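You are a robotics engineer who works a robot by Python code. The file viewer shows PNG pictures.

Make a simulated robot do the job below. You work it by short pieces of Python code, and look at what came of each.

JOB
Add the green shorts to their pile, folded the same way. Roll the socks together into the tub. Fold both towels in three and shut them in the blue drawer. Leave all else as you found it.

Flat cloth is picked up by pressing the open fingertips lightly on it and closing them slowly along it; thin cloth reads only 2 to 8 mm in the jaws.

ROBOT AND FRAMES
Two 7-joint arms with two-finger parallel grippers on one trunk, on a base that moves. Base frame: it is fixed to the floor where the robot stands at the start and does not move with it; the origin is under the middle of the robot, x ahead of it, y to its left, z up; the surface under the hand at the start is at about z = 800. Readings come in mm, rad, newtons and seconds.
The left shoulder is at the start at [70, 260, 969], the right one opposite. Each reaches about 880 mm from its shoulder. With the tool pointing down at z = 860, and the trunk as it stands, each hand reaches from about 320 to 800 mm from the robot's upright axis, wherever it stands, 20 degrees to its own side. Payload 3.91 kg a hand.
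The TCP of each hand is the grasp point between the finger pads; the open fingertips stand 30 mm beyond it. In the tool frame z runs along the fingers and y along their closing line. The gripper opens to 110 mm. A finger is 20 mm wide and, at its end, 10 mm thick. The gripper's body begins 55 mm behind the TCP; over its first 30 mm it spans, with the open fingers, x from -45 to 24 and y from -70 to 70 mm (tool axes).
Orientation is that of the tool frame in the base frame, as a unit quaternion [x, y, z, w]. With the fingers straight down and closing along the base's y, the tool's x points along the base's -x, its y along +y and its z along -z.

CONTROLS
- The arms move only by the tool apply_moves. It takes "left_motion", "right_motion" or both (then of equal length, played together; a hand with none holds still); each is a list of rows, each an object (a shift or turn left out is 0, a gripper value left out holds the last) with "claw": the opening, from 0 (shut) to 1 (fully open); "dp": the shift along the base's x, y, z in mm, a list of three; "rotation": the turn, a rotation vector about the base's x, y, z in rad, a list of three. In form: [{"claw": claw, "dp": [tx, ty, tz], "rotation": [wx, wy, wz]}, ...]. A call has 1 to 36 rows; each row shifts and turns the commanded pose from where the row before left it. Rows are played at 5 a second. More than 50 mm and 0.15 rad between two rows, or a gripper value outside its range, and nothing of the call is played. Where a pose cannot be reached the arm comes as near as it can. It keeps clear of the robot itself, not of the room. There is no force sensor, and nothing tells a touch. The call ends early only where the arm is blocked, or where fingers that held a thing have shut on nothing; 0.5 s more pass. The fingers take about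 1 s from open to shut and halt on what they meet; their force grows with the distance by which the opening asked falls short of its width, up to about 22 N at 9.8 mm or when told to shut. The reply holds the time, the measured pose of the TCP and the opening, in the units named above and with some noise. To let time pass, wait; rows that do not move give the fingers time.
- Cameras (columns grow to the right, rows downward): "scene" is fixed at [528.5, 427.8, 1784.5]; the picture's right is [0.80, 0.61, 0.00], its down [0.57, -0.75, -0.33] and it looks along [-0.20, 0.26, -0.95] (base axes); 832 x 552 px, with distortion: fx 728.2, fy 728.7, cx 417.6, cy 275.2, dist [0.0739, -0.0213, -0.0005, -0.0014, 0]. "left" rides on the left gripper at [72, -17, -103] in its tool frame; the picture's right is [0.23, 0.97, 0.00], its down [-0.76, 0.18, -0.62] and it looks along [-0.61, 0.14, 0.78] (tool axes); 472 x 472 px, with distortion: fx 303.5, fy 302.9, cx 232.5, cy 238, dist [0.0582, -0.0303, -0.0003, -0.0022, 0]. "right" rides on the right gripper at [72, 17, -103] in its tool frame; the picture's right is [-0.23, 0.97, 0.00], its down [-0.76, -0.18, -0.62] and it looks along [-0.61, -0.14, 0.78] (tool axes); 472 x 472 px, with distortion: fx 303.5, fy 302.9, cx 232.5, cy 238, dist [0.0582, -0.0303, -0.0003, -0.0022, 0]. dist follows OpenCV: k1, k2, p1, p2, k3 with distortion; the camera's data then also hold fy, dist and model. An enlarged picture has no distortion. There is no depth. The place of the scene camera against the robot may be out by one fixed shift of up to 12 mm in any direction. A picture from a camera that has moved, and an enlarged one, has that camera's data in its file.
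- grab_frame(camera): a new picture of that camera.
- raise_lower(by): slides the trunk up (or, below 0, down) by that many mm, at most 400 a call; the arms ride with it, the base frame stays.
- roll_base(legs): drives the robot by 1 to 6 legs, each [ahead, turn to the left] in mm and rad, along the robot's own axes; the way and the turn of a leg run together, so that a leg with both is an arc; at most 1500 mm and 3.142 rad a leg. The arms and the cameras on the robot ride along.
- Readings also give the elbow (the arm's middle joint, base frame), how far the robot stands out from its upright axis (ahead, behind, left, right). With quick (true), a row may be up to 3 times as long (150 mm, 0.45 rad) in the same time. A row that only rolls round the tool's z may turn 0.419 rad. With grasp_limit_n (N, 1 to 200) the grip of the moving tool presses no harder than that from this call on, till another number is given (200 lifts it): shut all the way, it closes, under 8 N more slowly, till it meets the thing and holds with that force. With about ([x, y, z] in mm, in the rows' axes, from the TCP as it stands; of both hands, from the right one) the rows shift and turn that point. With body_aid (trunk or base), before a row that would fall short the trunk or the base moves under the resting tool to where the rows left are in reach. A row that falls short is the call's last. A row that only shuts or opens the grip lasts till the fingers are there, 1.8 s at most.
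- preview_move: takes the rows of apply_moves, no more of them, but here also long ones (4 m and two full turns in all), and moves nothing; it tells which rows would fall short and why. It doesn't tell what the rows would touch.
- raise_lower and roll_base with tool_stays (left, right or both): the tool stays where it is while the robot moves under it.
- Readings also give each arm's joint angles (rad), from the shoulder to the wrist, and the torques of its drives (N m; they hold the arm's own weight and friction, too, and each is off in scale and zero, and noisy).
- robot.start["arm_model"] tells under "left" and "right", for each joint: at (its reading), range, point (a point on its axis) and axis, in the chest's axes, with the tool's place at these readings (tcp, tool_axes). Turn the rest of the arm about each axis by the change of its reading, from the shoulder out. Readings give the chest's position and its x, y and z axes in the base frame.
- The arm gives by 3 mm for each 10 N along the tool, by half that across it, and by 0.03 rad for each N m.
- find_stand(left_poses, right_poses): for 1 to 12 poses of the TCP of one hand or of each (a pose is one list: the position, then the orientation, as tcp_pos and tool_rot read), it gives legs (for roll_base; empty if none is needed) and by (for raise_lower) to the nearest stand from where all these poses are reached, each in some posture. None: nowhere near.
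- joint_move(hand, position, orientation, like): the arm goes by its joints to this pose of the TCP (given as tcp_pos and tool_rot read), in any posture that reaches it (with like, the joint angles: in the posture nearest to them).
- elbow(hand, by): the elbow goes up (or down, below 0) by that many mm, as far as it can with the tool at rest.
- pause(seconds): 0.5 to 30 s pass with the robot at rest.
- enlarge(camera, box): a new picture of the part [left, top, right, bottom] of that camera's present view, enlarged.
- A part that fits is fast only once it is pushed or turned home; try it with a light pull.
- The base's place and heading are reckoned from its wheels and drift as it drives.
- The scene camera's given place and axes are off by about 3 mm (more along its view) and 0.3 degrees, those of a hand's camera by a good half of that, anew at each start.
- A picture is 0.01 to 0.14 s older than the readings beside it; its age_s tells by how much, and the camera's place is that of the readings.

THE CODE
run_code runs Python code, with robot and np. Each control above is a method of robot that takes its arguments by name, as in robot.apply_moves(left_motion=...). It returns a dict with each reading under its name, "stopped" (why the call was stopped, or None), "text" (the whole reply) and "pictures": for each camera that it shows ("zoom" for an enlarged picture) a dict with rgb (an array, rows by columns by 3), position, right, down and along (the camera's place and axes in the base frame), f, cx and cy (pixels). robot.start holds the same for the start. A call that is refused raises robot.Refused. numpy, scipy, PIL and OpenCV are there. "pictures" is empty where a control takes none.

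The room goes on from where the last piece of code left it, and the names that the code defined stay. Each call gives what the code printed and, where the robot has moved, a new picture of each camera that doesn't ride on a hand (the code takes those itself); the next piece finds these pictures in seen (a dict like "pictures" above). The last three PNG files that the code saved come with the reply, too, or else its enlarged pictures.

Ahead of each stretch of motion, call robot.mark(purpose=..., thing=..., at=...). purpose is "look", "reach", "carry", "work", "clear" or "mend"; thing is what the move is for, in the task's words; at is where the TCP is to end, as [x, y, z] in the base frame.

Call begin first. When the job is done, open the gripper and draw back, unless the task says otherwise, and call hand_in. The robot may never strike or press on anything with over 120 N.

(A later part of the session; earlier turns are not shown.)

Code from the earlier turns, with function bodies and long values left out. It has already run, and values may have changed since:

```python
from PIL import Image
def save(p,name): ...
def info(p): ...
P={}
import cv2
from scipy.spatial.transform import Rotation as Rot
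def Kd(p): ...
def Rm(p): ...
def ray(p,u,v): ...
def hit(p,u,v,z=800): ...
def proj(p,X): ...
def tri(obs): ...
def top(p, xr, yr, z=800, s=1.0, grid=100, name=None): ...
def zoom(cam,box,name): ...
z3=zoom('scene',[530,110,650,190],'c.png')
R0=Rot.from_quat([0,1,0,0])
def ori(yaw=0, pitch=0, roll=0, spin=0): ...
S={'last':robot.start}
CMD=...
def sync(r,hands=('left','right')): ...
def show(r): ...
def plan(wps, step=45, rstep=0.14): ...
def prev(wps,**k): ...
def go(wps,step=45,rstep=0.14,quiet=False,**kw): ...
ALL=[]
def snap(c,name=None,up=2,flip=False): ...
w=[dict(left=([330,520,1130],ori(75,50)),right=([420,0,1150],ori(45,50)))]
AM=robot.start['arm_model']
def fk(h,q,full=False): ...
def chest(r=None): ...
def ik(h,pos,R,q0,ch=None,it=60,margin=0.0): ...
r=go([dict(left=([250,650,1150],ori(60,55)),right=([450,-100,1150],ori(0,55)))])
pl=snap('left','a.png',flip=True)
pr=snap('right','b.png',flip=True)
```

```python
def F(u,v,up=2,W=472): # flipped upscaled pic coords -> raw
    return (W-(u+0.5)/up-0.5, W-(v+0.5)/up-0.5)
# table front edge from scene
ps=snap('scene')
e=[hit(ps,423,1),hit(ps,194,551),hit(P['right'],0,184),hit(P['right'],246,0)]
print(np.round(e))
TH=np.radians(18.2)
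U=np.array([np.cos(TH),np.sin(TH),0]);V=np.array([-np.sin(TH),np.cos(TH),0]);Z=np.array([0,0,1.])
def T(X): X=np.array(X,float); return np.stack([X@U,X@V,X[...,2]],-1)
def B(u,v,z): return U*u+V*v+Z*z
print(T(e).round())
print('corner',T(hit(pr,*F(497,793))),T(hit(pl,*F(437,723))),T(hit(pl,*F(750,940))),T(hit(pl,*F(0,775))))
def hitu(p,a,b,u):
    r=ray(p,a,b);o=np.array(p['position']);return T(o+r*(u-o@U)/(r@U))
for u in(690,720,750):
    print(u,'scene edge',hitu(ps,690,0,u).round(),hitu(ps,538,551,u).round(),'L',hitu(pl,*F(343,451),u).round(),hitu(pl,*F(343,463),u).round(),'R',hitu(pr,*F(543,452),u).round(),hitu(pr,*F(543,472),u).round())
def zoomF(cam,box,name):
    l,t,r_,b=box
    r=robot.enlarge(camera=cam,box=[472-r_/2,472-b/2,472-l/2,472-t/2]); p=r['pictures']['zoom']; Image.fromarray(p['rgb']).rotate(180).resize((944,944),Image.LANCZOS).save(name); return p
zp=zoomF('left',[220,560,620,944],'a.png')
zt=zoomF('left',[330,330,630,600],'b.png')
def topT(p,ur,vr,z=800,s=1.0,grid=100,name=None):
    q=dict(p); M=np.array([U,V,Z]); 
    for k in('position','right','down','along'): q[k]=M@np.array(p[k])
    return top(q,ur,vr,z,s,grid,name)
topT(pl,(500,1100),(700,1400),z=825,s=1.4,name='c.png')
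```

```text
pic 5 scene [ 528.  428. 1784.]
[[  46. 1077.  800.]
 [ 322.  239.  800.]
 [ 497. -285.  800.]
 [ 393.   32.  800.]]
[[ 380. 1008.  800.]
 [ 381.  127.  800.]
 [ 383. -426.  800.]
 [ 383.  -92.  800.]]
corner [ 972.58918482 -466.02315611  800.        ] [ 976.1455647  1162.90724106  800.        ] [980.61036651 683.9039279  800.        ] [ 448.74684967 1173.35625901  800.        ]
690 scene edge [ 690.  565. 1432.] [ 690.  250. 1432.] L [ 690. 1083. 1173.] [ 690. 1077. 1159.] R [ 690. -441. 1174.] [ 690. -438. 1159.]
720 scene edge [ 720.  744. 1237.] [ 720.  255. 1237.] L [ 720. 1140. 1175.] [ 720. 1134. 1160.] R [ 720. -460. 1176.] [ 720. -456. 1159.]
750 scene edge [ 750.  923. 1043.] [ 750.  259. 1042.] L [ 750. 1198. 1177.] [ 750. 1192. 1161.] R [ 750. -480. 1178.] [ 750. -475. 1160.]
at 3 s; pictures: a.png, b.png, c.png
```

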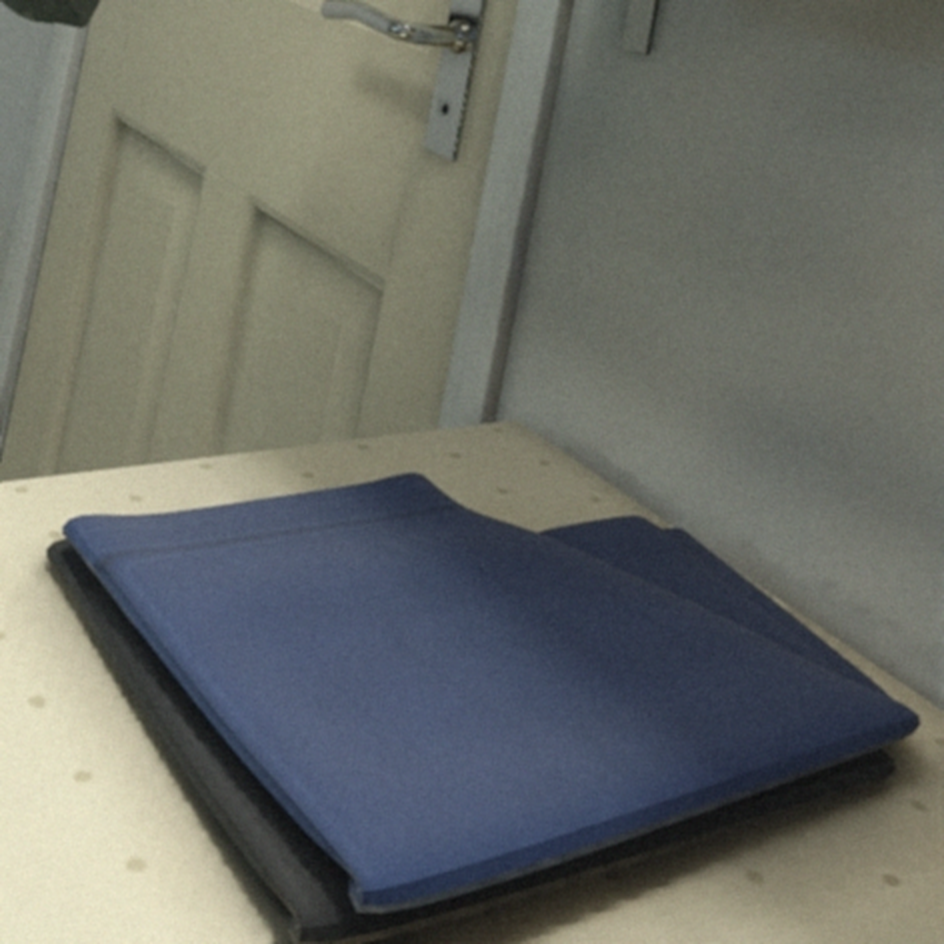

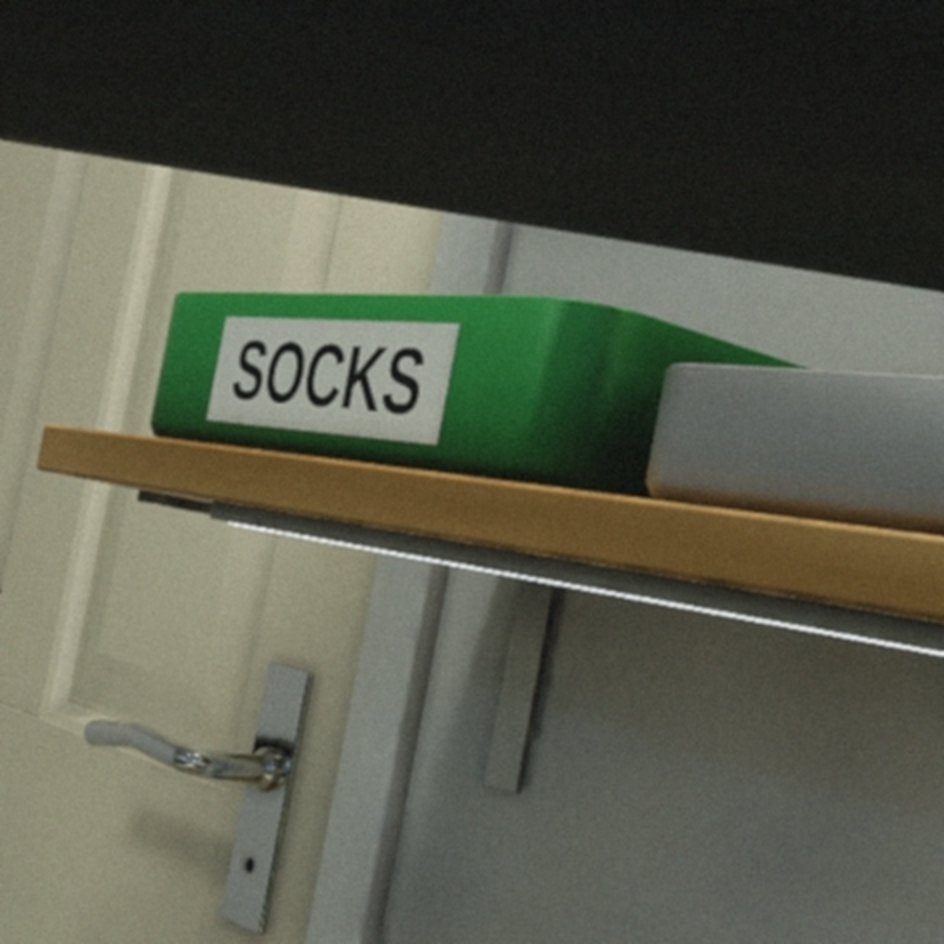

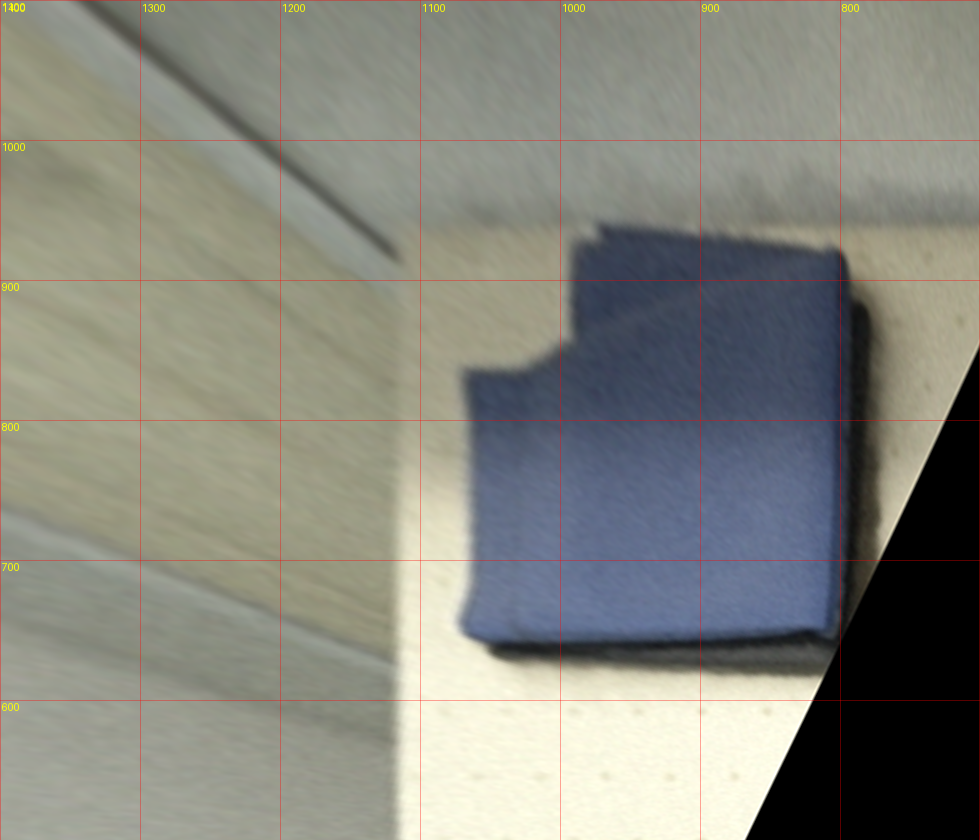

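```python
print(tri([(z3,133,215),(zp,831-0,0)]) if False else '')
print(info(zp))
w=[dict(left=(B(400,420,1130),ori(26,28)),right=(B(430,-60,1130),ori(6,28)))]
r=prev(w)
if 'short' not in r['text']:
    robot.mark(purpose='look',thing='waistband of the green shorts, pile and towels',at=B(400,420,1130).tolist())
    r=go(w)
    pl2=snap('left','a.png',flip=True);pr2=snap('right','b.png',flip=True)
    a=np.array(topT(pl2,(350,1050),(-500,1200),grid=0));b=np.array(topT(pr2,(350,1050),(-500,1200),grid=0))
    Image.fromarray(np.vstack([np.array(topT(pl2,(350,1050),(-500,1200))),np.array(topT(pr2,(350,1050),(-500,1200)))])).save('c.png')
```

```text
{'position': array([ 202.4,  531.4, 1150. ]), 'right': array([-0.9098,  0.3717, -0.1847]), 'down': array([-0.1893,  0.0242,  0.9816]), 'along': array([0.3693, 0.928 , 0.0483]), 'f': 721.4, 'cx': 166.5, 'cy': 561.7, 'age_s': 0.121, 'rgb': (472, 472, 3)}
rows 6 every row is in reach
t 5.6 stopped: None base [-2.0, -1.1, 0.002] chest z 969.3
  left [249.3, 525.1, 1129.0] z [ 0.42  0.21 -0.88] y [-0.44  0.9   0.  ] w 110.0 elb [-86.0, 469.0, 1245.0] q [ 0.61  2.56  0.02  2.02 -1.38  0.77  2.4 ]
  right [426.7, 78.0, 1130.4] z [ 0.47  0.05 -0.88] y [-0.1   0.99  0.  ] w 110.0 elb [167.0, -161.0, 1323.0] q [ 2.91 -0.19 -2.01  1.47 -0.93  0.88 -3.01]
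pic 6 left [ 156.  460. 1186.]
pic 7 right [ 313.   83. 1187.]
at 6 s; pictures: scene, a.png, b.png, c.png
```

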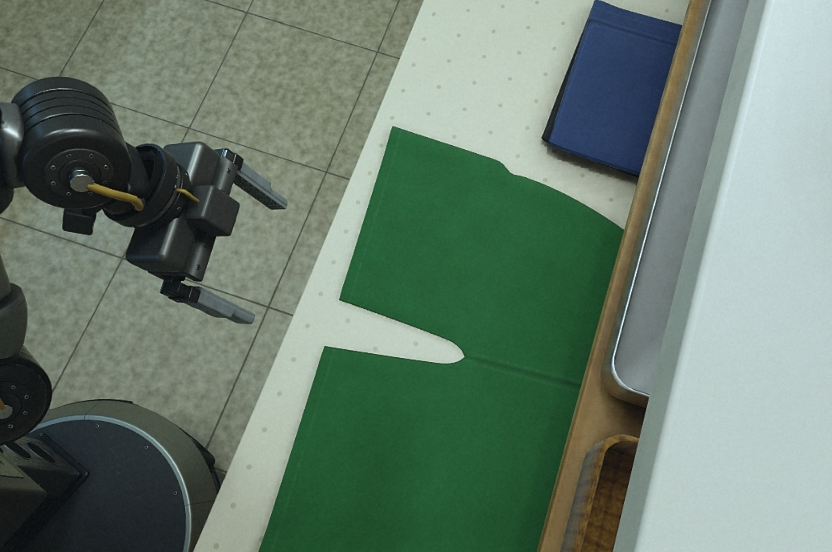

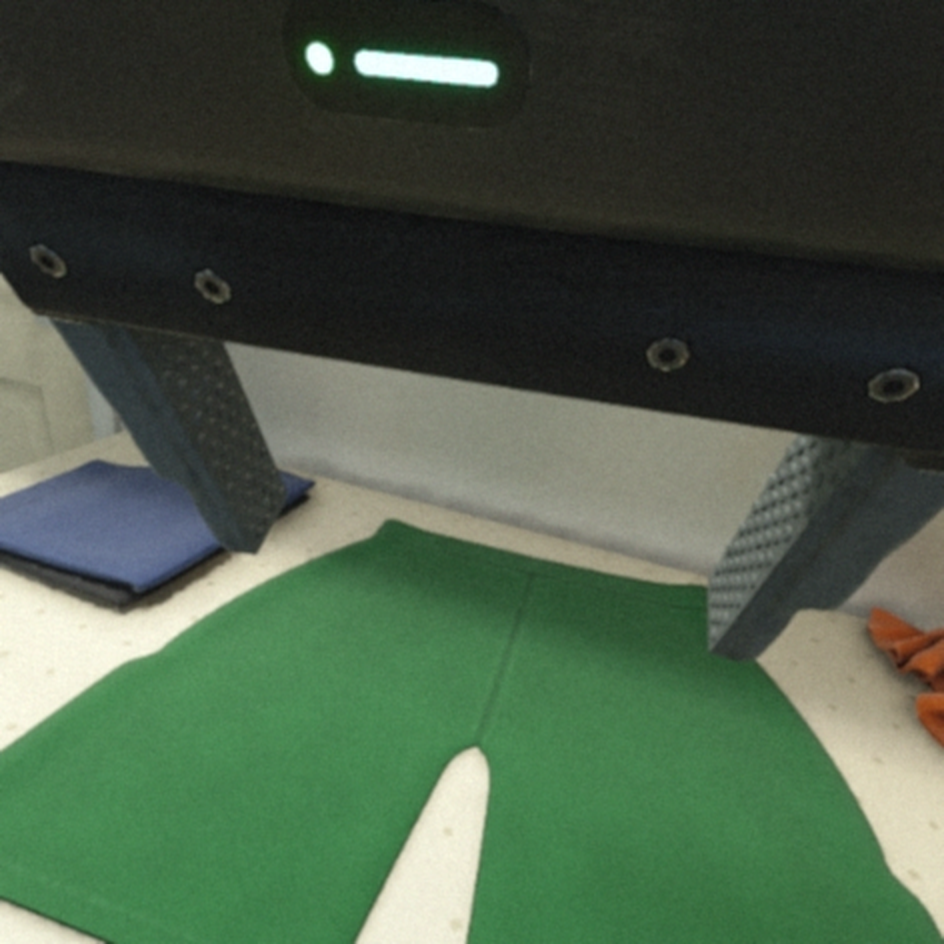

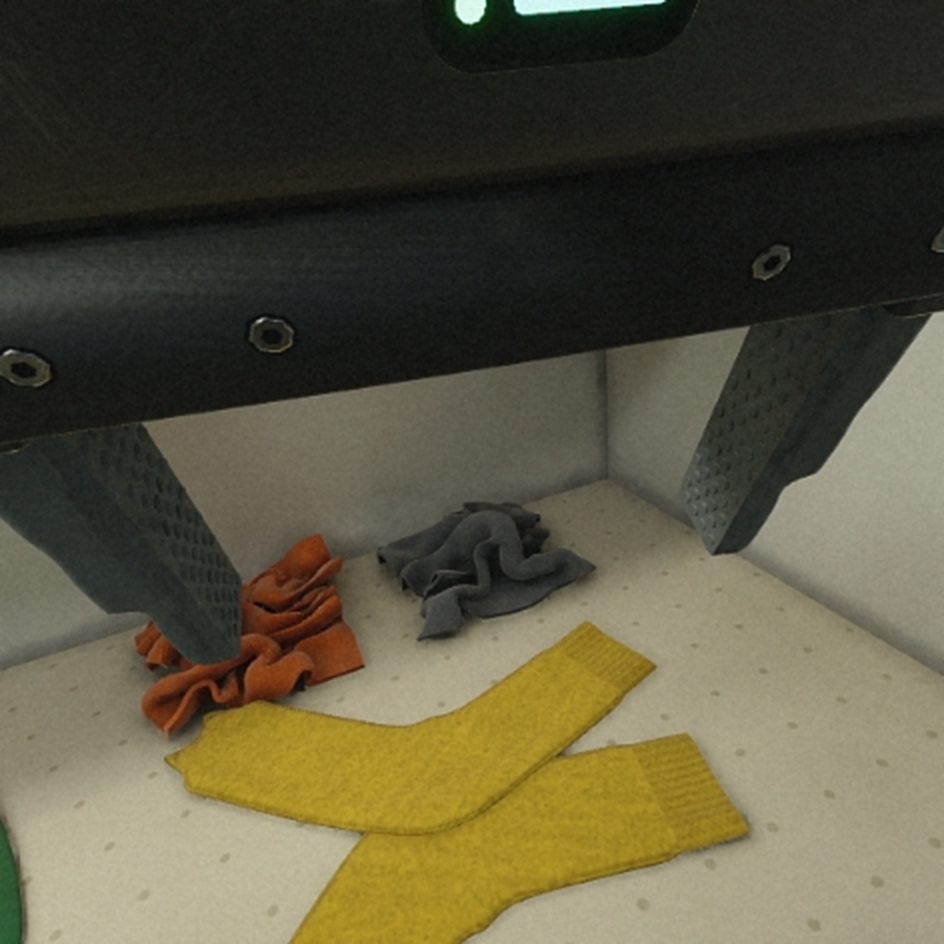

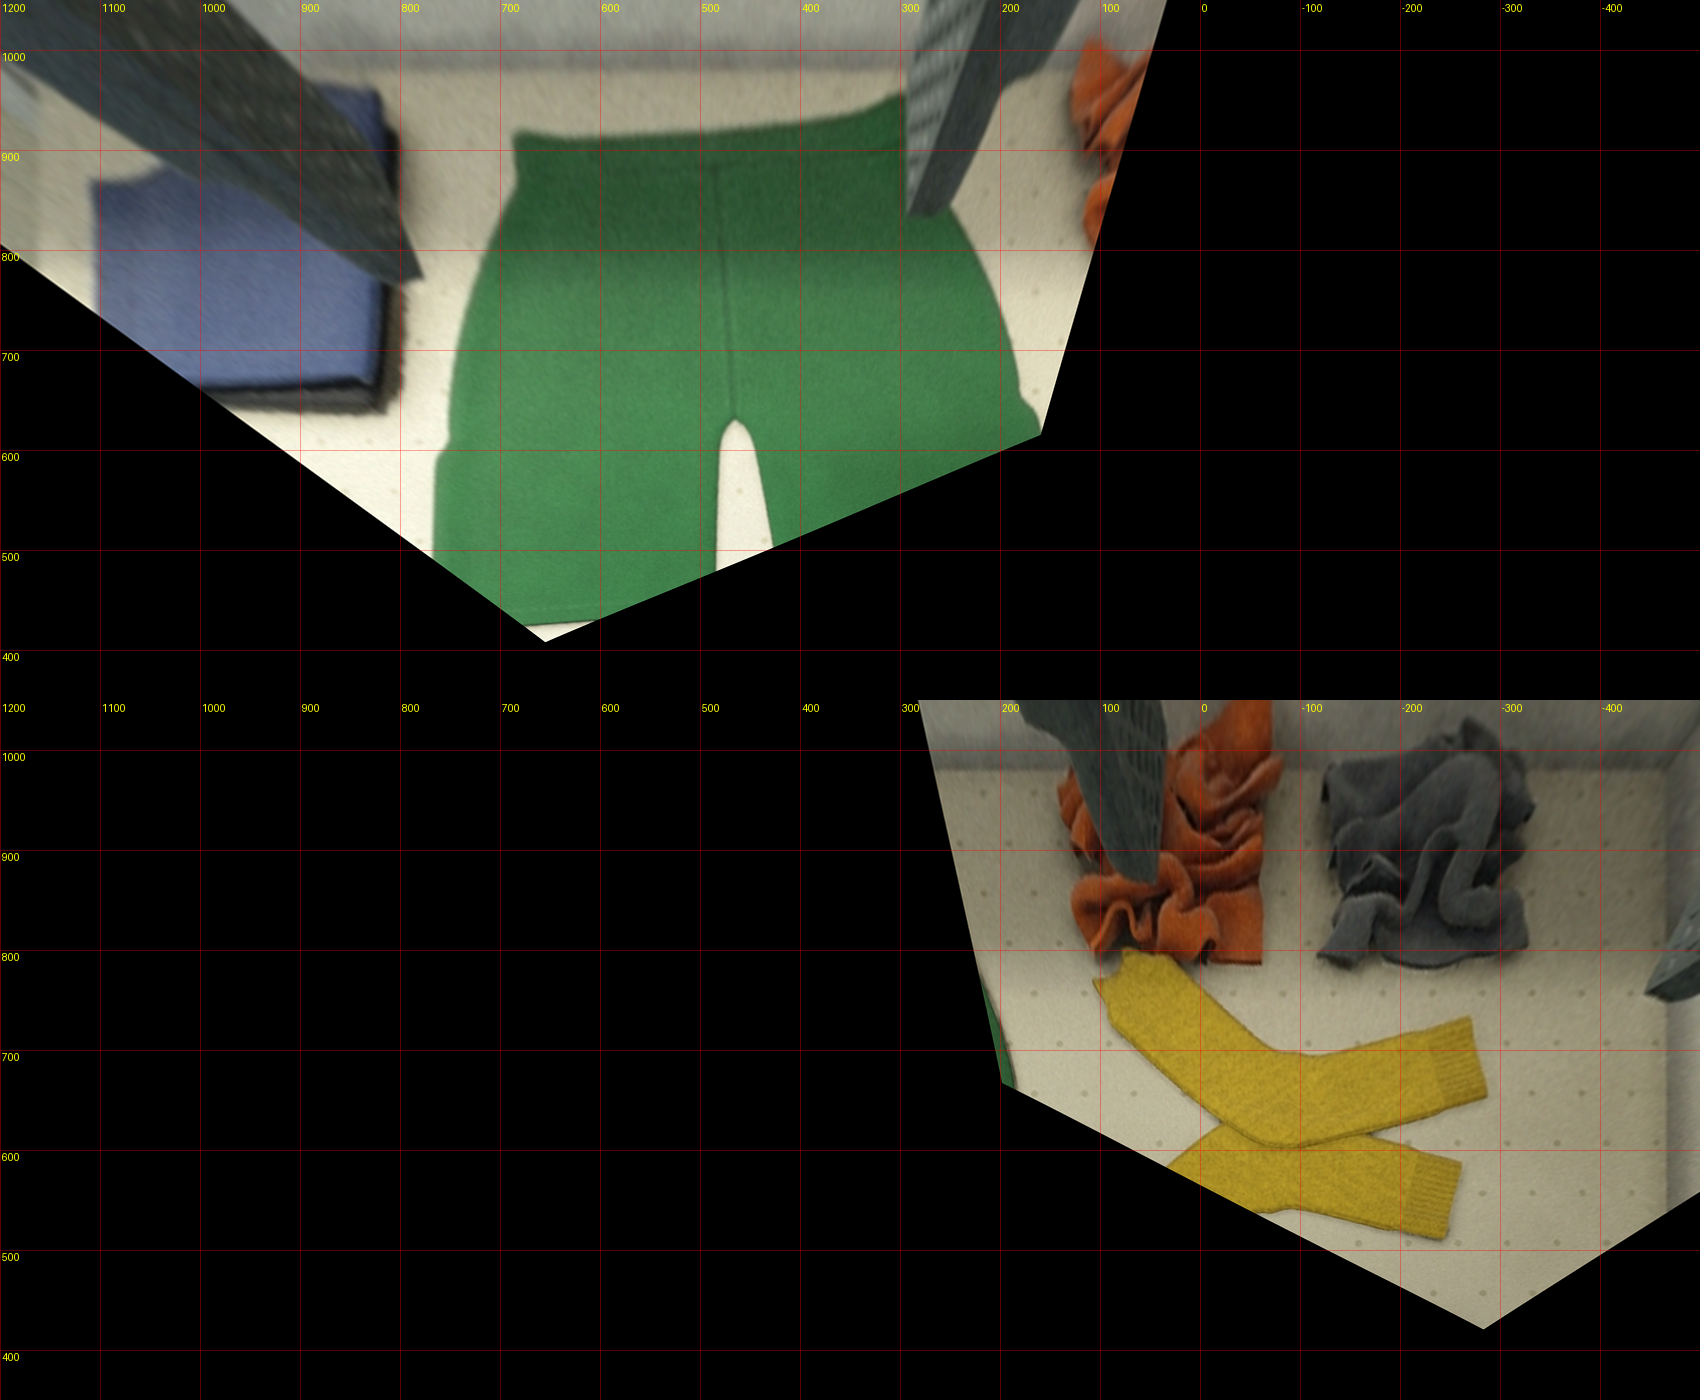

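```python
def gray(p,ur,vr,z,s=1.5):
    a=np.array(topT(p,ur,vr,z,s,grid=0)).astype(np.float32); g=a.mean(2); 
    return cv2.GaussianBlur(g,(0,0),1.5)-cv2.GaussianBlur(g,(0,0),10)
def sweep(p,q,ur,vr,zs=range(790,816,2)):
    out=[]
    for z in zs:
        a=gray(p,ur,vr,z);b=gray(q,ur,vr,z)
        m=18; res=cv2.matchTemplate(a,b[m:-m,m:-m],cv2.TM_CCOEFF_NORMED); _,mx,_,loc=cv2.minMaxLoc(res)
        out.append((z,round(float(res[m,m]),2),round(mx,2),round(-(loc[1]-m)/1.5,1),round(-(loc[0]-m)/1.5,1)))
    print(out)
sweep(ALL[1],ALL[7],(500,650),(-330,-150))
sweep(ALL[0],ALL[6],(490,620),(380,520))
sweep(ALL[5],ALL[6],(490,680),(380,520))
ps=snap('scene')
# pile corners
for nm,obs in dict(blueFR=[(ALL[5],547.5,141.5),(pl,*F(375,925)),(pl2,*F(140,586))],blackFR=[(ALL[5],541.5,137),(pl2,*F(121,603))],blueFL=[(ALL[5],597,1),(pl,*F(246,768))],blueBR=[(pl,*F(611,852)),(pl2,*F(314,483))],waistB=[(pl,*F(397,746)),(pl2,*F(100,461))]).items():
    X,e=tri(obs);print(nm,T(X).round(),np.round(e,1))
zp2=zoomF('left',[0,400,330,640],'a.png')
zt2=zoomF('right',[120,480,400,760],'b.png')
zt3=zoomF('right',[350,440,630,720],'c.png')
```

```text
[(790, 0.83, 0.92, 1.3, 0.7), (792, 0.82, 0.92, 1.3, 0.0), (794, 0.8, 0.93, 1.3, 0.0), (796, 0.79, 0.93, 1.3, -0.7), (798, 0.78, 0.93, 1.3, -0.7), (800, 0.77, 0.93, 1.3, -0.7), (802, 0.75, 0.93, 1.3, -1.3), (804, 0.74, 0.93, 2.0, -1.3), (806, 0.72, 0.94, 2.0, -2.0), (808, 0.7, 0.94, 2.0, -2.0), (810, 0.68, 0.94, 2.0, -2.7), (812, 0.67, 0.94, 2.0, -2.7), (814, 0.66, 0.94, 2.0, -3.3)]
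[(790, 0.77, 0.86, -5.3, 0.7), (792, 0.82, 0.87, -6.7, 0.0), (794, 0.86, 0.89, -4.7, 0.0), (796, 0.89, 0.91, -6.0, -0.7), (798, 0.89, 0.92, -4.7, -0.7), (800, 0.88, 0.93, -6.0, -1.3), (802, 0.85, 0.94, -4.0, -1.3), (804, 0.81, 0.94, -5.3, -2.0), (806, 0.76, 0.95, -3.3, -2.0), (808, 0.7, 0.96, -4.7, -2.7), (810, 0.63, 0.96, -2.7, -2.7), (812, 0.56, 0.96, -3.3, -3.3), (814, 0.49, 0.96, -2.0, -3.3)]
[(790, 0.02, 0.81, -12.0, 5.3), (792, 0.03, 0.87, -12.0, 5.3), (794, 0.03, 0.9, -12.0, 5.3), (796, 0.04, 0.91, -10.0, 5.3), (798, 0.05, 0.92, -8.0, 5.3), (800, 0.06, 0.92, -6.0, 5.3), (802, 0.08, 0.93, -4.0, 5.3), (804, 0.11, 0.93, -2.7, 4.7), (806, 0.13, 0.94, -0.7, 4.7), (808, 0.17, 0.95, 0.7, 4.7), (810, 0.2, 0.95, 2.7, 4.7), (812, 0.24, 0.96, 4.7, 4.7), (814, 0.27, 0.96, 6.7, 4.7)]
pic 8 scene [ 528.  428. 1784.]
blueFR [644. 803. 833.] [4.8 1.6 4.7]
blackFR [633. 819. 815.] [5. 5.]
blueFL [ 648. 1078.  821.] [2.4 2.4]
blueBR [987. 842. 785.] [2.4 2.4]
waistB [741. 943. 887.] [1.8 1.8]
at 6 s; pictures: a.png, b.png, c.png
```

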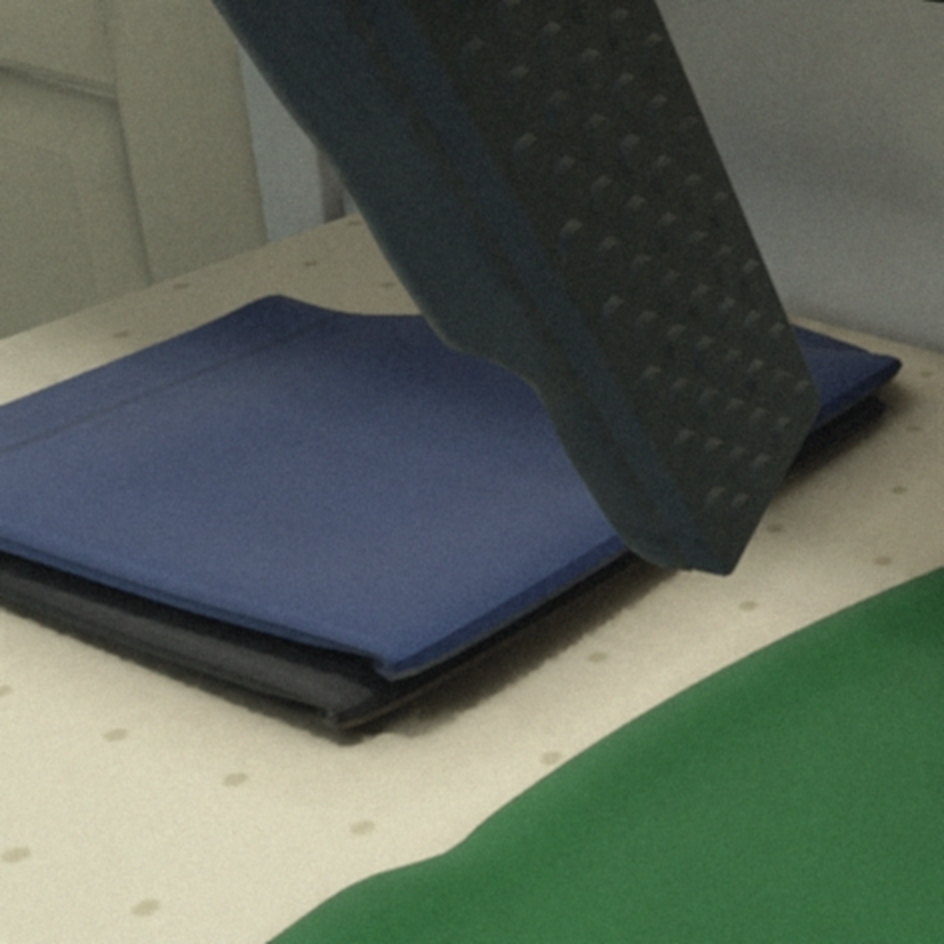

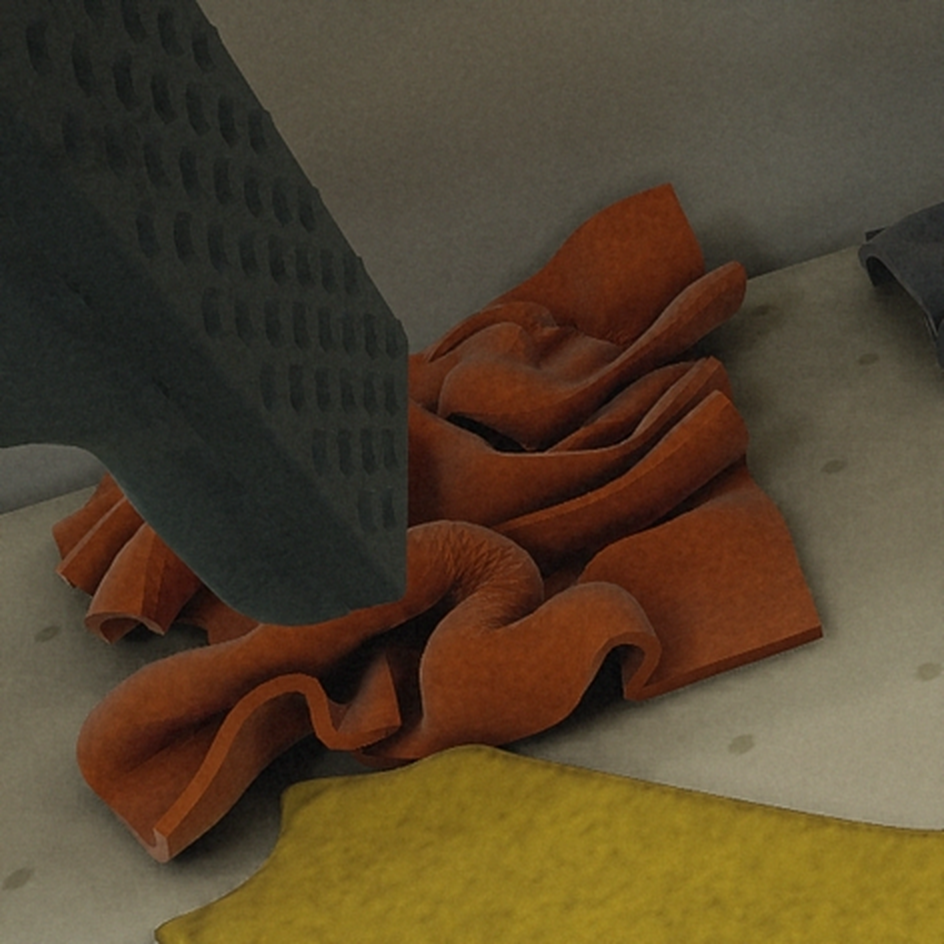

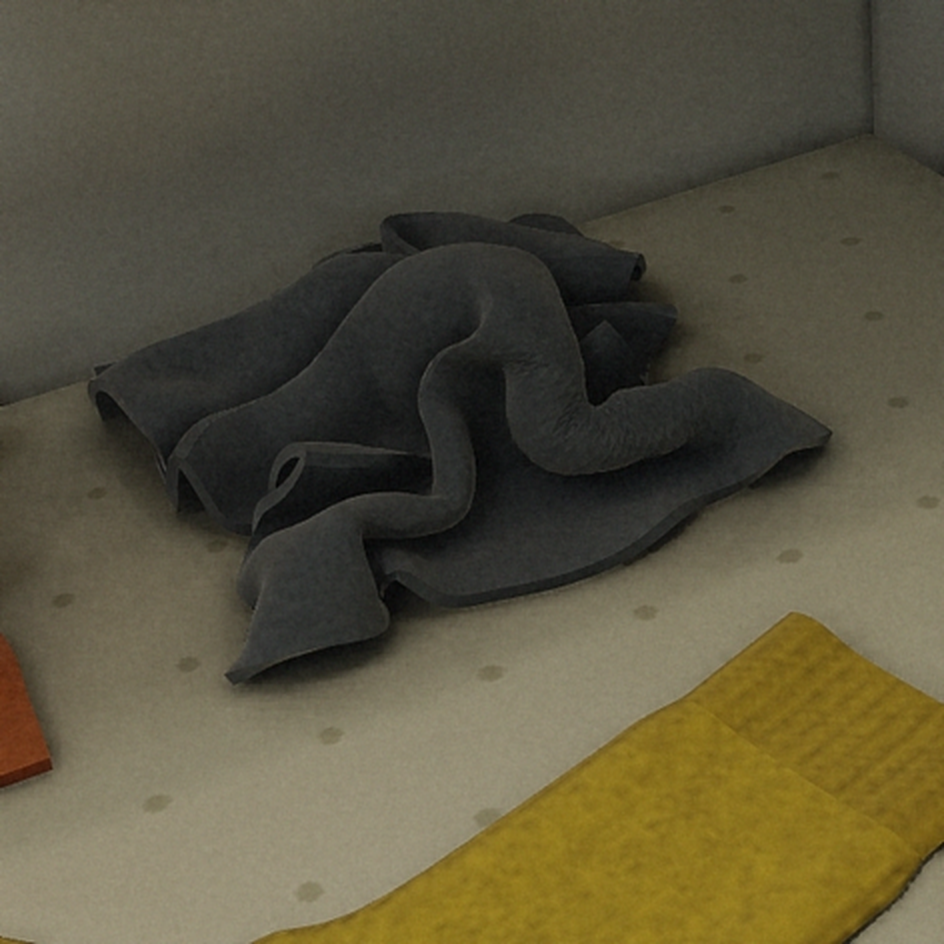

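```python
THd=np.degrees(TH)
def oT(yaw=0,pitch=0,roll=0,spin=0): return ori(THd+yaw,pitch,roll,spin)
def tip(u,v,z,R):  # TCP such that the middle of the fingertips is at (u,v,z)
    return B(u,v,z)-30*R.as_matrix()[:,2]
def basepose(r=None):
    r=r or S['last']; x,y,h=r['robot x, y, heading']; return np.array([x,y,0.]),h,r['chest position'][2]
def hyp(wps,stand):
    su,sv,sh,sz=stand; b,h,cz=basepose(); Rr=Rot.from_euler('z',h-(TH+np.radians(sh))); o=B(su,sv,0)
    out=[]
    for w in wps:
        d={k:v for k,v in w.items() if k not in('left','right')}
        for hd in('left','right'):
            if hd in w:
                t=list(w[hd])+[None]*2
                d[hd]=(None if t[0] is None else b+Rr.apply(np.array(t[0])-o)+Z*(cz-sz),None if t[1] is None else Rr*t[1],t[2])
        out.append(d)
    return out
def pv(wps,stand=None,pr=True):
    if stand: wps=hyp(wps,stand)
    rows,cur=plan([{k:v for k,v in w.items() if k in('left','right')} for w in wps],step=1e4,rstep=3.2)
    try: t=robot.preview_move(**{h+'_motion':v for h,v in rows.items()})['text']
    except robot.Refused as e: t='REFUSED '+str(e)
    if pr: print(stand,t[:600])
    return t
crotch=np.array([630,465.]);aa=np.array([0.997,0.072]);nn=np.array([-0.072,0.997])
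def sh(a,n): return crotch+a*aa+n*nn
def fold1(pn=15,pf=40,pf2=55):
    W=[]
    for t in np.linspace(0,1,7):
        c=np.cos(np.pi*t); s=np.sin(np.pi*t)
        Rn=oT(4,pn,0,-179); Rf=oT(4,pf+(pf2-pf)*s,0,-179)
        W.append(dict(left=(tip(*sh(-165,295*c),805+190*s,Rn),Rn),right=(tip(*sh(275,172*c),805+120*s,Rf),Rf)))
    return W
def pre(stand):
    # intermediate so that the spin goes clockwise
    Rm_=oT(stand[2]-15,20,0,-100)
    f=np.array([np.cos(np.radians(stand[2])),np.sin(np.radians(stand[2]))]);l=np.array([-f[1],f[0]]);o=np.array(stand[:2])
    return [dict(left=(B(*(o+450*f+250*l),1020),Rm_),right=(B(*(o+500*f-200*l),1020),Rm_))]
for st in [(60,250,45,969),(60,200,45,969),(60,150,55,969),(60,300,35,969),(60,250,45,1070),(60,200,55,1070),(60,200,65,1070)]:
    pv(pre(st)+fold1(),st)
for z in(100,200,300):
    print(z,[ (np.linalg.norm(hit(ps,a,b,z)[:2])).round() for a,b in[(218,480),(190,425),(150,405),(100,400),(50,410)]])
```

```text
(60, 250, 45, 969) left hand would fall short: row 2, 3, 4, 5, 6, 7, 8 (row 2: joint 2, 5 at its end (1 is at the shoulder); short by 174.0 mm and 1.047 rad; no clear posture reaches the last pose from here; with body_aid the robot looks for a place from which the rows are in reach)
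right hand would fall short: row 2, 3 (row 2: joint 3 at its end (1 is at the shoulder); short by 50.0 mm and 0.209 rad; another posture of the arm reaches the last pose; with body_aid the robot looks for a place from which the rows are in reach)
(60, 200, 45, 969) left hand would fall short: row 2, 3, 4, 5, 6, 7, 8 (row 2: joint 2, 5 at its end (1 is at the shoulder); short by 163.0 mm and 0.977 rad; no clear posture reaches the last pose from here; with body_aid the robot looks for a place from which the rows are in reach)
right hand would fall short: row 2, 3, 4 (row 2: joint 3 at its end (1 is at the shoulder); short by 92.0 mm and 0.367 rad; another posture of the arm reaches the last pose; with body_aid the robot looks for a place from which the rows are in reach)
(60, 150, 55, 969) left hand would fall short: row 2, 3, 4, 5, 6, 7, 8 (row 2: joint 2, 5 at its end (1 is at the shoulder); short by 271.0 mm and 1.396 rad; no clear posture reaches the last pose from here; with body_aid the robot looks for a place from which the rows are in reach)
right hand would fall short: row 2, 3, 4 (row 2: joint 3 at its end (1 is at the shoulder); short by 87.0 mm and 0.367 rad; another posture of the arm reaches the last pose; with body_aid the robot looks for a place from which the rows are in reach)
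(60, 300, 35, 969) left hand would fall short: row 2, 3, 4, 5, 6, 7, 8 (row 2: joint 1, 2, 5 at its end (1 is at the shoulder); short by 79.0 mm and 0.541 rad; no clear posture reaches the last pose from here; with body_aid the robot looks for a place from which the rows are in reach)
right hand would fall short: row 2, 3, 4 (row 2: joint 3 at its end (1 is at the shoulder); short by 59.0 mm and 0.227 rad; another posture of the arm reaches the last pose; with body_aid the robot looks for a place from which the rows are in reach)
(60, 250, 45, 1070) left hand would fall short: row 2, 3, 4, 5, 6, 7, 8 (row 2: joint 1, 2 at its end (1 is at the shoulder); short by 162.0 mm and 0.977 rad; no clear posture reaches the last pose from here; with body_aid the robot looks for a place from which the rows are in reach)
right hand would fall short: row 2, 3 (row 2: the arm can't take that pose from this posture; short by 49.0 mm and 0.209 rad; another posture of the arm reaches the last pose; with body_aid the robot looks for a place from which the rows are in reach)
(60, 200, 55, 1070) left hand would fall short: row 2, 3, 4, 5, 6, 7, 8 (row 2: joint 1, 2 at its end (1 is at the shoulder); short by 251.0 mm and 1.326 rad; no clear posture reaches the last pose from here; with body_aid the robot looks for a place from which the rows are in reach)
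right hand would fall short: row 2, 3 (row 2: joint 3 at its end (1 is at the shoulder); short by 40.0 mm and 0.175 rad; another posture of the arm reaches the last pose; with body_aid the robot looks for a place from which the rows are in reach)
(60, 200, 65, 1070) left hand would fall short: row 2, 3, 4, 5, 6, 7, 8 (row 2: joint 1, 2, 5 at its end (1 is at the shoulder); short by 349.0 mm and 1.658 rad; no clear posture reaches the last pose from here; with body_aid the robot looks for a place from which the rows are in reach)
100 [np.float64(268.0), np.float64(292.0), np.float64(295.0), np.float64(302.0), np.float64(315.0)]
200 [np.float64(289.0), np.float64(300.0), np.float64(291.0), np.float64(283.0), np.float64(281.0)]
300 [np.float64(311.0), np.float64(312.0), np.float64(292.0), np.float64(270.0), np.float64(252.0)]
at 6 s; pictures: scene
```

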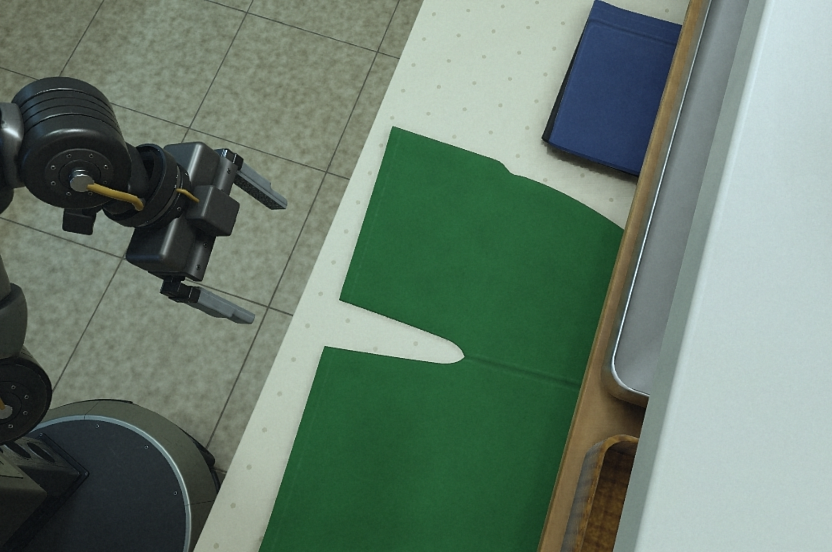

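```python
def skew(a): return np.array([[0,-a[2],a[1]],[a[2],0,-a[0]],[-a[1],a[0],0]])
MD={}
for h in AM:
    m=AM[h];A=np.array(m['axis']);A/=np.linalg.norm(A,axis=1)[:,None]
    MD[h]=dict(A=A,P=np.array(m['point']),K=np.array([skew(a) for a in A]),at=np.array(m['at']),tcp=np.array(m['tcp']),Rt=Rot.from_matrix(np.array(m['tool_axes']).T).as_matrix(),lo=np.array(m['range'])[:,0],hi=np.array(m['range'])[:,1])
def bfk(h,Q):
    m=MD[h];N=len(Q);R=np.tile(np.eye(3),(N,1,1));t=np.zeros((N,3));pts=np.empty((N,7,3));axs=np.empty((N,7,3))
    for i in range(7):
        pts[:,i]=R@m['P'][i]+t;axs[:,i]=R@m['A'][i]
        th=(Q[:,i]-m['at'][i])[:,None,None];K=m['K'][i]
        R=R@(np.eye(3)+np.sin(th)*K+(1-np.cos(th))*(K@K));t=pts[:,i]-R@m['P'][i]
    return R@m['tcp']+t,R@m['Rt'],pts,axs
def bik(h,Q,pt,Rt,it=12,null=0.05):
    m=MD[h];lo,hi=m['lo'],m['hi'];Q=Q.copy()
    for k in range(it):
        p,Rr,pts,axs=bfk(h,Q)
        e=np.concatenate([(pt-p)/300,Rot.from_matrix(Rt@Rr.transpose(0,2,1)).as_rotvec()],1)
        J=np.concatenate([np.cross(axs,p[:,None]-pts)/300,axs],2).transpose(0,2,1)
        g=(np.exp(-(Q-lo)/0.25)-np.exp(-(hi-Q)/0.25))*(null*4 if k<it-3 else 0)
        free=np.ones_like(Q)
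        for _ in range(2):
            Jf=J*free[:,None];gf=g*free
            dq=gf+(Jf.transpose(0,2,1)@np.linalg.solve(Jf@Jf.transpose(0,2,1)+0.001*np.eye(6),(e[...,None]-Jf@gf[...,None])))[...,0]
            free=free*~(((Q<=lo+1e-6)&(dq<0))|((Q>=hi-1e-6)&(dq>0)))
        Q=np.clip(Q+dq*np.minimum(1,0.35/(np.abs(dq).max(1)+1e-9))[:,None],lo,hi)
    p,Rr,pts,axs=bfk(h,Q)
    err=np.linalg.norm(pt-p,axis=1)+300*np.linalg.norm(Rot.from_matrix(Rt@Rr.transpose(0,2,1)).as_rotvec(),axis=1)
    return Q,err
def spheres(h,Q):
    p,R,pts,_=bfk(h,Q);out=[];rad=[]
    def seg(a,b,ts,r):
        for t in ts: out.append(a+(b-a)*t);rad.append(r)
    seg(pts[:,1],pts[:,3],[0],80);seg(pts[:,1],pts[:,3],[.25,.5,.75],58);seg(pts[:,1],pts[:,3],[1],75)
    seg(pts[:,3],pts[:,4],[.35,.7],50);seg(pts[:,4],pts[:,5],[0,1],58)
    for x,y,z,r in[(0,0,-125,45),(-10,38,-75,40),(-10,-38,-75,40),(72,0,-108,30),(0,0,-20,25),(0,0,12,18)]:
        out.append(p+R@np.array([x,y,z]));rad.append(r)
    return np.stack(out,1),np.array(rad,float)
def stands_tf(ST):
    Rz=Rot.from_euler('z',ST[:,2:3],degrees=True).as_matrix();o=np.stack([ST[:,0],ST[:,1],ST[:,3]],1);return Rz,o
MT=np.array([U,V,Z])
def boxd(X,lo,hi):
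    return np.linalg.norm(np.maximum(np.maximum(np.array(lo)-X,X-np.array(hi)),0),axis=-1)
def envclear(X,rad):
    d=boxd(X,[725,-470,1143],[1000,1170,2000])-rad
    d=np.minimum(d,990-X[...,0]-rad);d=np.minimum(d,X[...,1]+466-rad)
    dt=boxd(X[:,:-2],[380,-470,740],[1000,1170,800])-rad[:-2]+25
    return np.minimum(d.min(1),dt.min(1))
def dens(W,h,n=2):
    P_=[np.array(w[h][0]) for w in W if h in w];R_=[w[h][1] for w in W if h in w];out=[(P_[0],R_[0])]
    for i in range(1,len(P_)):
        rv=(R_[i]*R_[i-1].inv()).as_rotvec()
        for k in range(1,n+1): out.append((P_[i-1]+(P_[i]-P_[i-1])*k/n,Rot.from_rotvec(rv*k/n)*R_[i-1]))
    return out
def evalst(W,ST,seed,n=2,it0=50):
    ST=np.array(ST,float);N=len(ST);Rz,o=stands_tf(ST);res={};SP={}
    for h in seed:
        Q=np.tile(seed[h],(N,1)).astype(float) if np.ndim(seed[h])==1 else np.array(seed[h]);errs=[];mar=[];Qs=[];sp=[];env=[];tr=[]
        for i,(p,R) in enumerate(dens(W,h,n)):
            pt=np.einsum('nji,nj->ni',Rz,MT@p-o);Rt=Rz.transpose(0,2,1)@(MT@R.as_matrix())
            Q,e=bik(h,Q,pt,Rt,it0 if i==0 else 9)
            errs.append(e);mar.append(np.minimum(Q-MD[h]['lo'],MD[h]['hi']-Q).min(1));Qs.append(Q)
            X,rad=spheres(h,Q);tr.append((boxd(X[:,2:],[-200,-170,-900],[150,170,130])-rad[2:]).min(1))
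            X=np.einsum('nij,nkj->nki',Rz,X)+o[:,None];sp.append(X);env.append(envclear(X,rad))
        res[h]=dict(err=np.max(errs,0),mar=np.min(mar,0),Q=np.array(Qs),env=np.min(env,0),tr=np.min(tr,0),errs=np.array(errs),envs=np.array(env));SP[h]=np.array(sp)
    if len(seed)==2:
        d=np.linalg.norm(SP['left'][:,:,:,None]-SP['right'][:,:,None],axis=-1)-rad[:,None]-rad[None]
        res['arm']=d.min((0,2,3));res['arms']=d.min((2,3))
    else: res['arm']=np.full(N,200.)
    sc=np.minimum(res['arm'],80)
    for h in seed: sc=np.minimum.reduce([sc,res[h]['mar']*300+10,res[h]['env']+20,res[h]['tr']+20])
    for h in seed: sc=sc-np.maximum(res[h]['err']-2,0)*2
    res['score']=sc;return res
def best(W,ST,seed,k=5,**kw):
    res=evalst(W,ST,seed,**kw);ST=np.array(ST)
    for i in np.argsort(-res['score'])[:k]:
        print(ST[i].round(),'score',res['score'][i].round(),'arms',res['arm'][i].round(),*[(h[0],'err',float(res[h]['err'][i].round()),'mar',float(res[h]['mar'][i].round(2)),'env',float(res[h]['env'][i].round()),'tr',float(res[h]['tr'][i].round())) for h in seed])
    i=np.argmax(res['score'])
    for h in seed: print(h,res[h]['Q'][0,i].round(2),res[h]['Q'][-1,i].round(2))
    return res
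import itertools,time
def grid(*a): return np.array(list(itertools.product(*a)),float)
seedR=np.array([1.6,0.7,-1.4,1.3,-0.7,0.5,0.3]); 
# find mirrored sign convention
for sg in itertools.product([1,-1],repeat=3):
    q=seedR.copy();q[2]*=sg[0];q[4]*=sg[1];q[5]*=sg[2]
    print(sg,bfk('left',q[None])[0].round(),end=';')
print(bfk('right',seedR[None])[0].round(),bfk('right',seedR[None])[1][0].round(2))
```

```text
(1, 1, 1) [[706. 179. -60.]];(1, 1, -1) [[810. 328. -65.]];(1, -1, 1) [[663. 219. 249.]];(1, -1, -1) [[766. 369. 244.]];(-1, 1, 1) [[125. 858. 234.]];(-1, 1, -1) [[290. 934. 230.]];(-1, -1, 1) [[100. 899. -77.]];(-1, -1, -1) [[265. 975. -81.]];[[ 706. -179.  -60.]] [[ 0.68 -0.65  0.35]
 [-0.53 -0.1   0.84]
 [-0.51 -0.76 -0.42]]
at 6 s; pictures: none, as the robot has not moved
```

```python
seedL=np.array([1.6,0.7,-1.4,1.3,-0.7,0.5,0.3])
def fold1(pn=0,pf=35,pf2=52,yn=4,yf=4,sg=1,near='left'):
    W=[];far='right' if near=='left' else 'left'
    for t in np.linspace(0,1,7):
        c=np.cos(np.pi*t)*sg; s=np.sin(np.pi*t)
        Rn=oT(yn,pn,0,180); Rf=oT(yf,pf+(pf2-pf)*s,0,180)
        W.append({near:(tip(*sh(-165,295*c),805+190*s,Rn),Rn),far:(tip(*sh(275,172*c),805+120*s,Rf),Rf)})
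    return W
t0=time.time()
ST=grid([20,70],[150,225,300,375,450],[20,35,50,65],[970,1070,1170,1270])
for kw in [dict(),dict(pn=20),dict(pn=15,yn=45,yf=30)]:
    print(kw);res=best(fold1(**kw),ST,dict(left=seedL,right=seedR))
ST=grid([20,70],[500,575,650,725,800],[-20,-35,-50,-65],[970,1070,1170,1270])
for kw in [dict(near='right'),dict(near='right',pn=15,yn=-45,yf=-30)]:
    print(kw);res=best(fold1(**kw),ST,dict(left=seedL,right=seedR))
print(time.time()-t0)
```

```text
{}
[ 70. 300.  50. 970.] score -559.0 arms 4.0 ('l', 'err', 271.0, 'mar', 0.0, 'env', 95.0, 'tr', -40.0) ('r', 'err', 0.0, 'mar', 0.11, 'env', -31.0, 'tr', 88.0)
[ 70. 225.  65. 970.] score -577.0 arms -16.0 ('l', 'err', 266.0, 'mar', 0.0, 'env', 92.0, 'tr', -40.0) ('r', 'err', 17.0, 'mar', 0.0, 'env', -34.0, 'tr', 121.0)
[ 70. 375.  35. 970.] score -594.0 arms 42.0 ('l', 'err', 279.0, 'mar', 0.0, 'env', 95.0, 'tr', -42.0) ('r', 'err', 12.0, 'mar', 0.0, 'env', -28.0, 'tr', 58.0)
[ 70. 300.  35. 970.] score -630.0 arms 34.0 ('l', 'err', 220.0, 'mar', 0.0, 'env', 95.0, 'tr', -40.0) ('r', 'err', 90.0, 'mar', 0.0, 'env', -25.0, 'tr', 49.0)
[ 70. 225.  50. 970.] score -634.0 arms 30.0 ('l', 'err', 245.0, 'mar', 0.0, 'env', 95.0, 'tr', -38.0) ('r', 'err', 67.0, 'mar', 0.0, 'env', -28.0, 'tr', 69.0)
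left [ 2.1  -0.17 -2.2   1.19 -1.08  0.74 -0.99] [ 2.7  -0.4  -1.53  1.67 -0.71  0.88  0.2 ]
right [ 1.78  0.1  -2.39  0.37 -1.17  0.26 -0.38] [ 2.22  1.17 -2.19  1.63 -1.32 -0.33 -0.39]
{'pn': 20}
[  70.  375.   50. 1270.] score -549.0 arms 106.0 ('l', 'err', 249.0, 'mar', 0.0, 'env', 77.0, 'tr', -75.0) ('r', 'err', 0.0, 'mar', 0.47, 'env', -50.0, 'tr', 112.0)
[ 70. 225.  50. 970.] score -556.0 arms 34.0 ('l', 'err', 204.0, 'mar', 0.0, 'env', 85.0, 'tr', -42.0) ('r', 'err', 67.0, 'mar', 0.0, 'env', -28.0, 'tr', 69.0)
[ 70. 300.  50. 970.] score -568.0 arms -54.0 ('l', 'err', 259.0, 'mar', 0.0, 'env', 85.0, 'tr', -38.0) ('r', 'err', 0.0, 'mar', 0.11, 'env', -31.0, 'tr', 88.0)
[ 70. 225.  65. 970.] score -575.0 arms -59.0 ('l', 'err', 246.0, 'mar', 0.0, 'env', 85.0, 'tr', -42.0) ('r', 'err', 17.0, 'mar', 0.0, 'env', -34.0, 'tr', 121.0)
[  70.  450.   35. 1270.] score -580.0 arms 113.0 ('l', 'err', 271.0, 'mar', 0.0, 'env', 71.0, 'tr', -62.0) ('r', 'err', 1.0, 'mar', 0.0, 'env', -47.0, 'tr', 62.0)
left [ 1.32  0.04 -1.87  1.44 -0.92 -0.4  -1.07] [ 0.23 -0.4  -1.68  1.47 -0.07 -1.47 -2.17]
right [ 1.26  0.36 -1.8   0.54 -0.82 -0.4  -0.57] [ 1.09  1.26 -1.76  1.43 -0.53 -0.54 -0.73]
{'pn': 15, 'yn': 45, 'yf': 30}
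[ 70. 225.  50. 970.] score -519.0 arms 26.0 ('l', 'err', 247.0, 'mar', 0.0, 'env', 89.0, 'tr', -40.0) ('r', 'err', 7.0, 'mar', 0.0, 'env', -38.0, 'tr', 88.0)
[ 70. 150.  65. 970.] score -552.0 arms -41.0 ('l', 'err', 257.0, 'mar', 0.0, 'env', 87.0, 'tr', -41.0) ('r', 'err', 0.0, 'mar', 0.04, 'env', -40.0, 'tr', 115.0)
[ 70. 300.  35. 970.] score -580.0 arms 62.0 ('l', 'err', 257.0, 'mar', 0.0, 'env', 89.0, 'tr', -38.0) ('r', 'err', 28.0, 'mar', 0.0, 'env', -33.0, 'tr', 59.0)
[  70.  300.   50. 1270.] score -599.0 arms 131.0 ('l', 'err', 274.0, 'mar', 0.0, 'env', 78.0, 'tr', -75.0) ('r', 'err', 0.0, 'mar', 0.19, 'env', -50.0, 'tr', 89.0)
[  70.  225.   65. 1270.] score -601.0 arms 122.0 ('l', 'err', 275.0, 'mar', 0.0, 'env', 79.0, 'tr', -75.0) ('r', 'err', 0.0, 'mar', 0.41, 'env', -62.0, 'tr', 131.0)
left [ 2.07  0.01 -2.11  1.33 -1.07  0.36 -0.3 ] [ 2.8  -0.4  -1.61  1.75 -0.65  0.72  0.95]
right [ 1.77  0.09 -2.57  0.36 -0.8   0.52 -0.54] [ 2.05  1.18 -1.98  1.56 -1.14 -0.22 -0.89]
{'near': 'right'}
[  70.  725.  -20. 1070.] score -438.0 arms 16.0 ('l', 'err', 219.0, 'mar', 0.0, 'env', -17.0, 'tr', 31.0) ('r', 'err', 5.0, 'mar', 0.0, 'env', 95.0, 'tr', 13.0)
[  70.  650.  -50. 1270.] score -479.0 arms 105.0 ('l', 'err', 40.0, 'mar', 0.03, 'env', -52.0, 'tr', 83.0) ('r', 'err', 176.0, 'mar', 0.0, 'env', 72.0, 'tr', -75.0)
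[  70.  650.  -20. 1070.] score -485.0 arms 53.0 ('l', 'err', 137.0, 'mar', 0.0, 'env', -23.0, 'tr', 32.0) ('r', 'err', 108.0, 'mar', 0.0, 'env', 95.0, 'tr', 3.0)
[  70.  575.  -50. 1270.] score -489.0 arms 95.0 ('l', 'err', 0.0, 'mar', 0.22, 'env', -51.0, 'tr', 103.0) ('r', 'err', 219.0, 'mar', 0.0, 'env', 80.0, 'tr', -75.0)
[  70.  725.  -35. 1170.] score -492.0 arms 81.0 ('l', 'err', 135.0, 'mar', 0.02, 'env', -39.0, 'tr', 47.0) ('r', 'err', 106.0, 'mar', 0.0, 'env', 84.0, 'tr', 22.0)
left [ 1.66  0.11 -1.96  0.8  -1.1  -0.23 -0.43] [ 1.38 -0.4  -0.72  0.1  -0.   -1.13 -2.07]
right [ 1.72 -0.4  -1.6   1.6  -1.47  0.14  0.02] [ 1.96  0.65 -2.26  1.44 -1.17  0.36 -1.24]
{'near': 'right', 'pn': 15, 'yn': -45, 'yf': -30}
[  70.  725.  -50. 1270.] score -339.0 arms 94.0 ('l', 'err', 62.0, 'mar', 0.0, 'env', -42.0, 'tr', 88.0) ('r', 'err', 93.0, 'mar', 0.0, 'env', 78.0, 'tr', -58.0)
[  70.  725.  -65. 1270.] score -346.0 arms 76.0 ('l', 'err', 0.0, 'mar', 0.18, 'env', -57.0, 'tr', 127.0) ('r', 'err', 148.0, 'mar', 0.0, 'env', 76.0, 'tr', -75.0)
[  70.  800.  -50. 1270.] score -366.0 arms 121.0 ('l', 'err', 108.0, 'mar', 0.03, 'env', -42.0, 'tr', 80.0) ('r', 'err', 61.0, 'mar', 0.0, 'env', 82.0, 'tr', -56.0)
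[  70.  800.  -65. 1270.] score -404.0 arms 99.0 ('l', 'err', 48.0, 'mar', 0.09, 'env', -58.0, 'tr', 113.0) ('r', 'err', 135.0, 'mar', 0.0, 'env', 79.0, 'tr', -66.0)
[ 70. 800. -65. 970.] score -414.0 arms 32.0 ('l', 'err', 0.0, 'mar', 0.0, 'env', -40.0, 'tr', 119.0) ('r', 'err', 198.0, 'mar', 0.0, 'env', 81.0, 'tr', -42.0)
left [ 1.12  1.14 -1.74  1.41 -0.43 -0.42 -1.1 ] [ 1.01  0.19 -0.32  0.38 -0.09 -0.78 -2.59]
right [ 0.3  -0.4  -1.57  1.44  0.17 -1.71 -1.82] [ 0.87 -0.17 -0.38  0.71 -0.39 -1.31 -2.44]
3.367004156112671
at 6 s; pictures: none, as the robot has not moved
```

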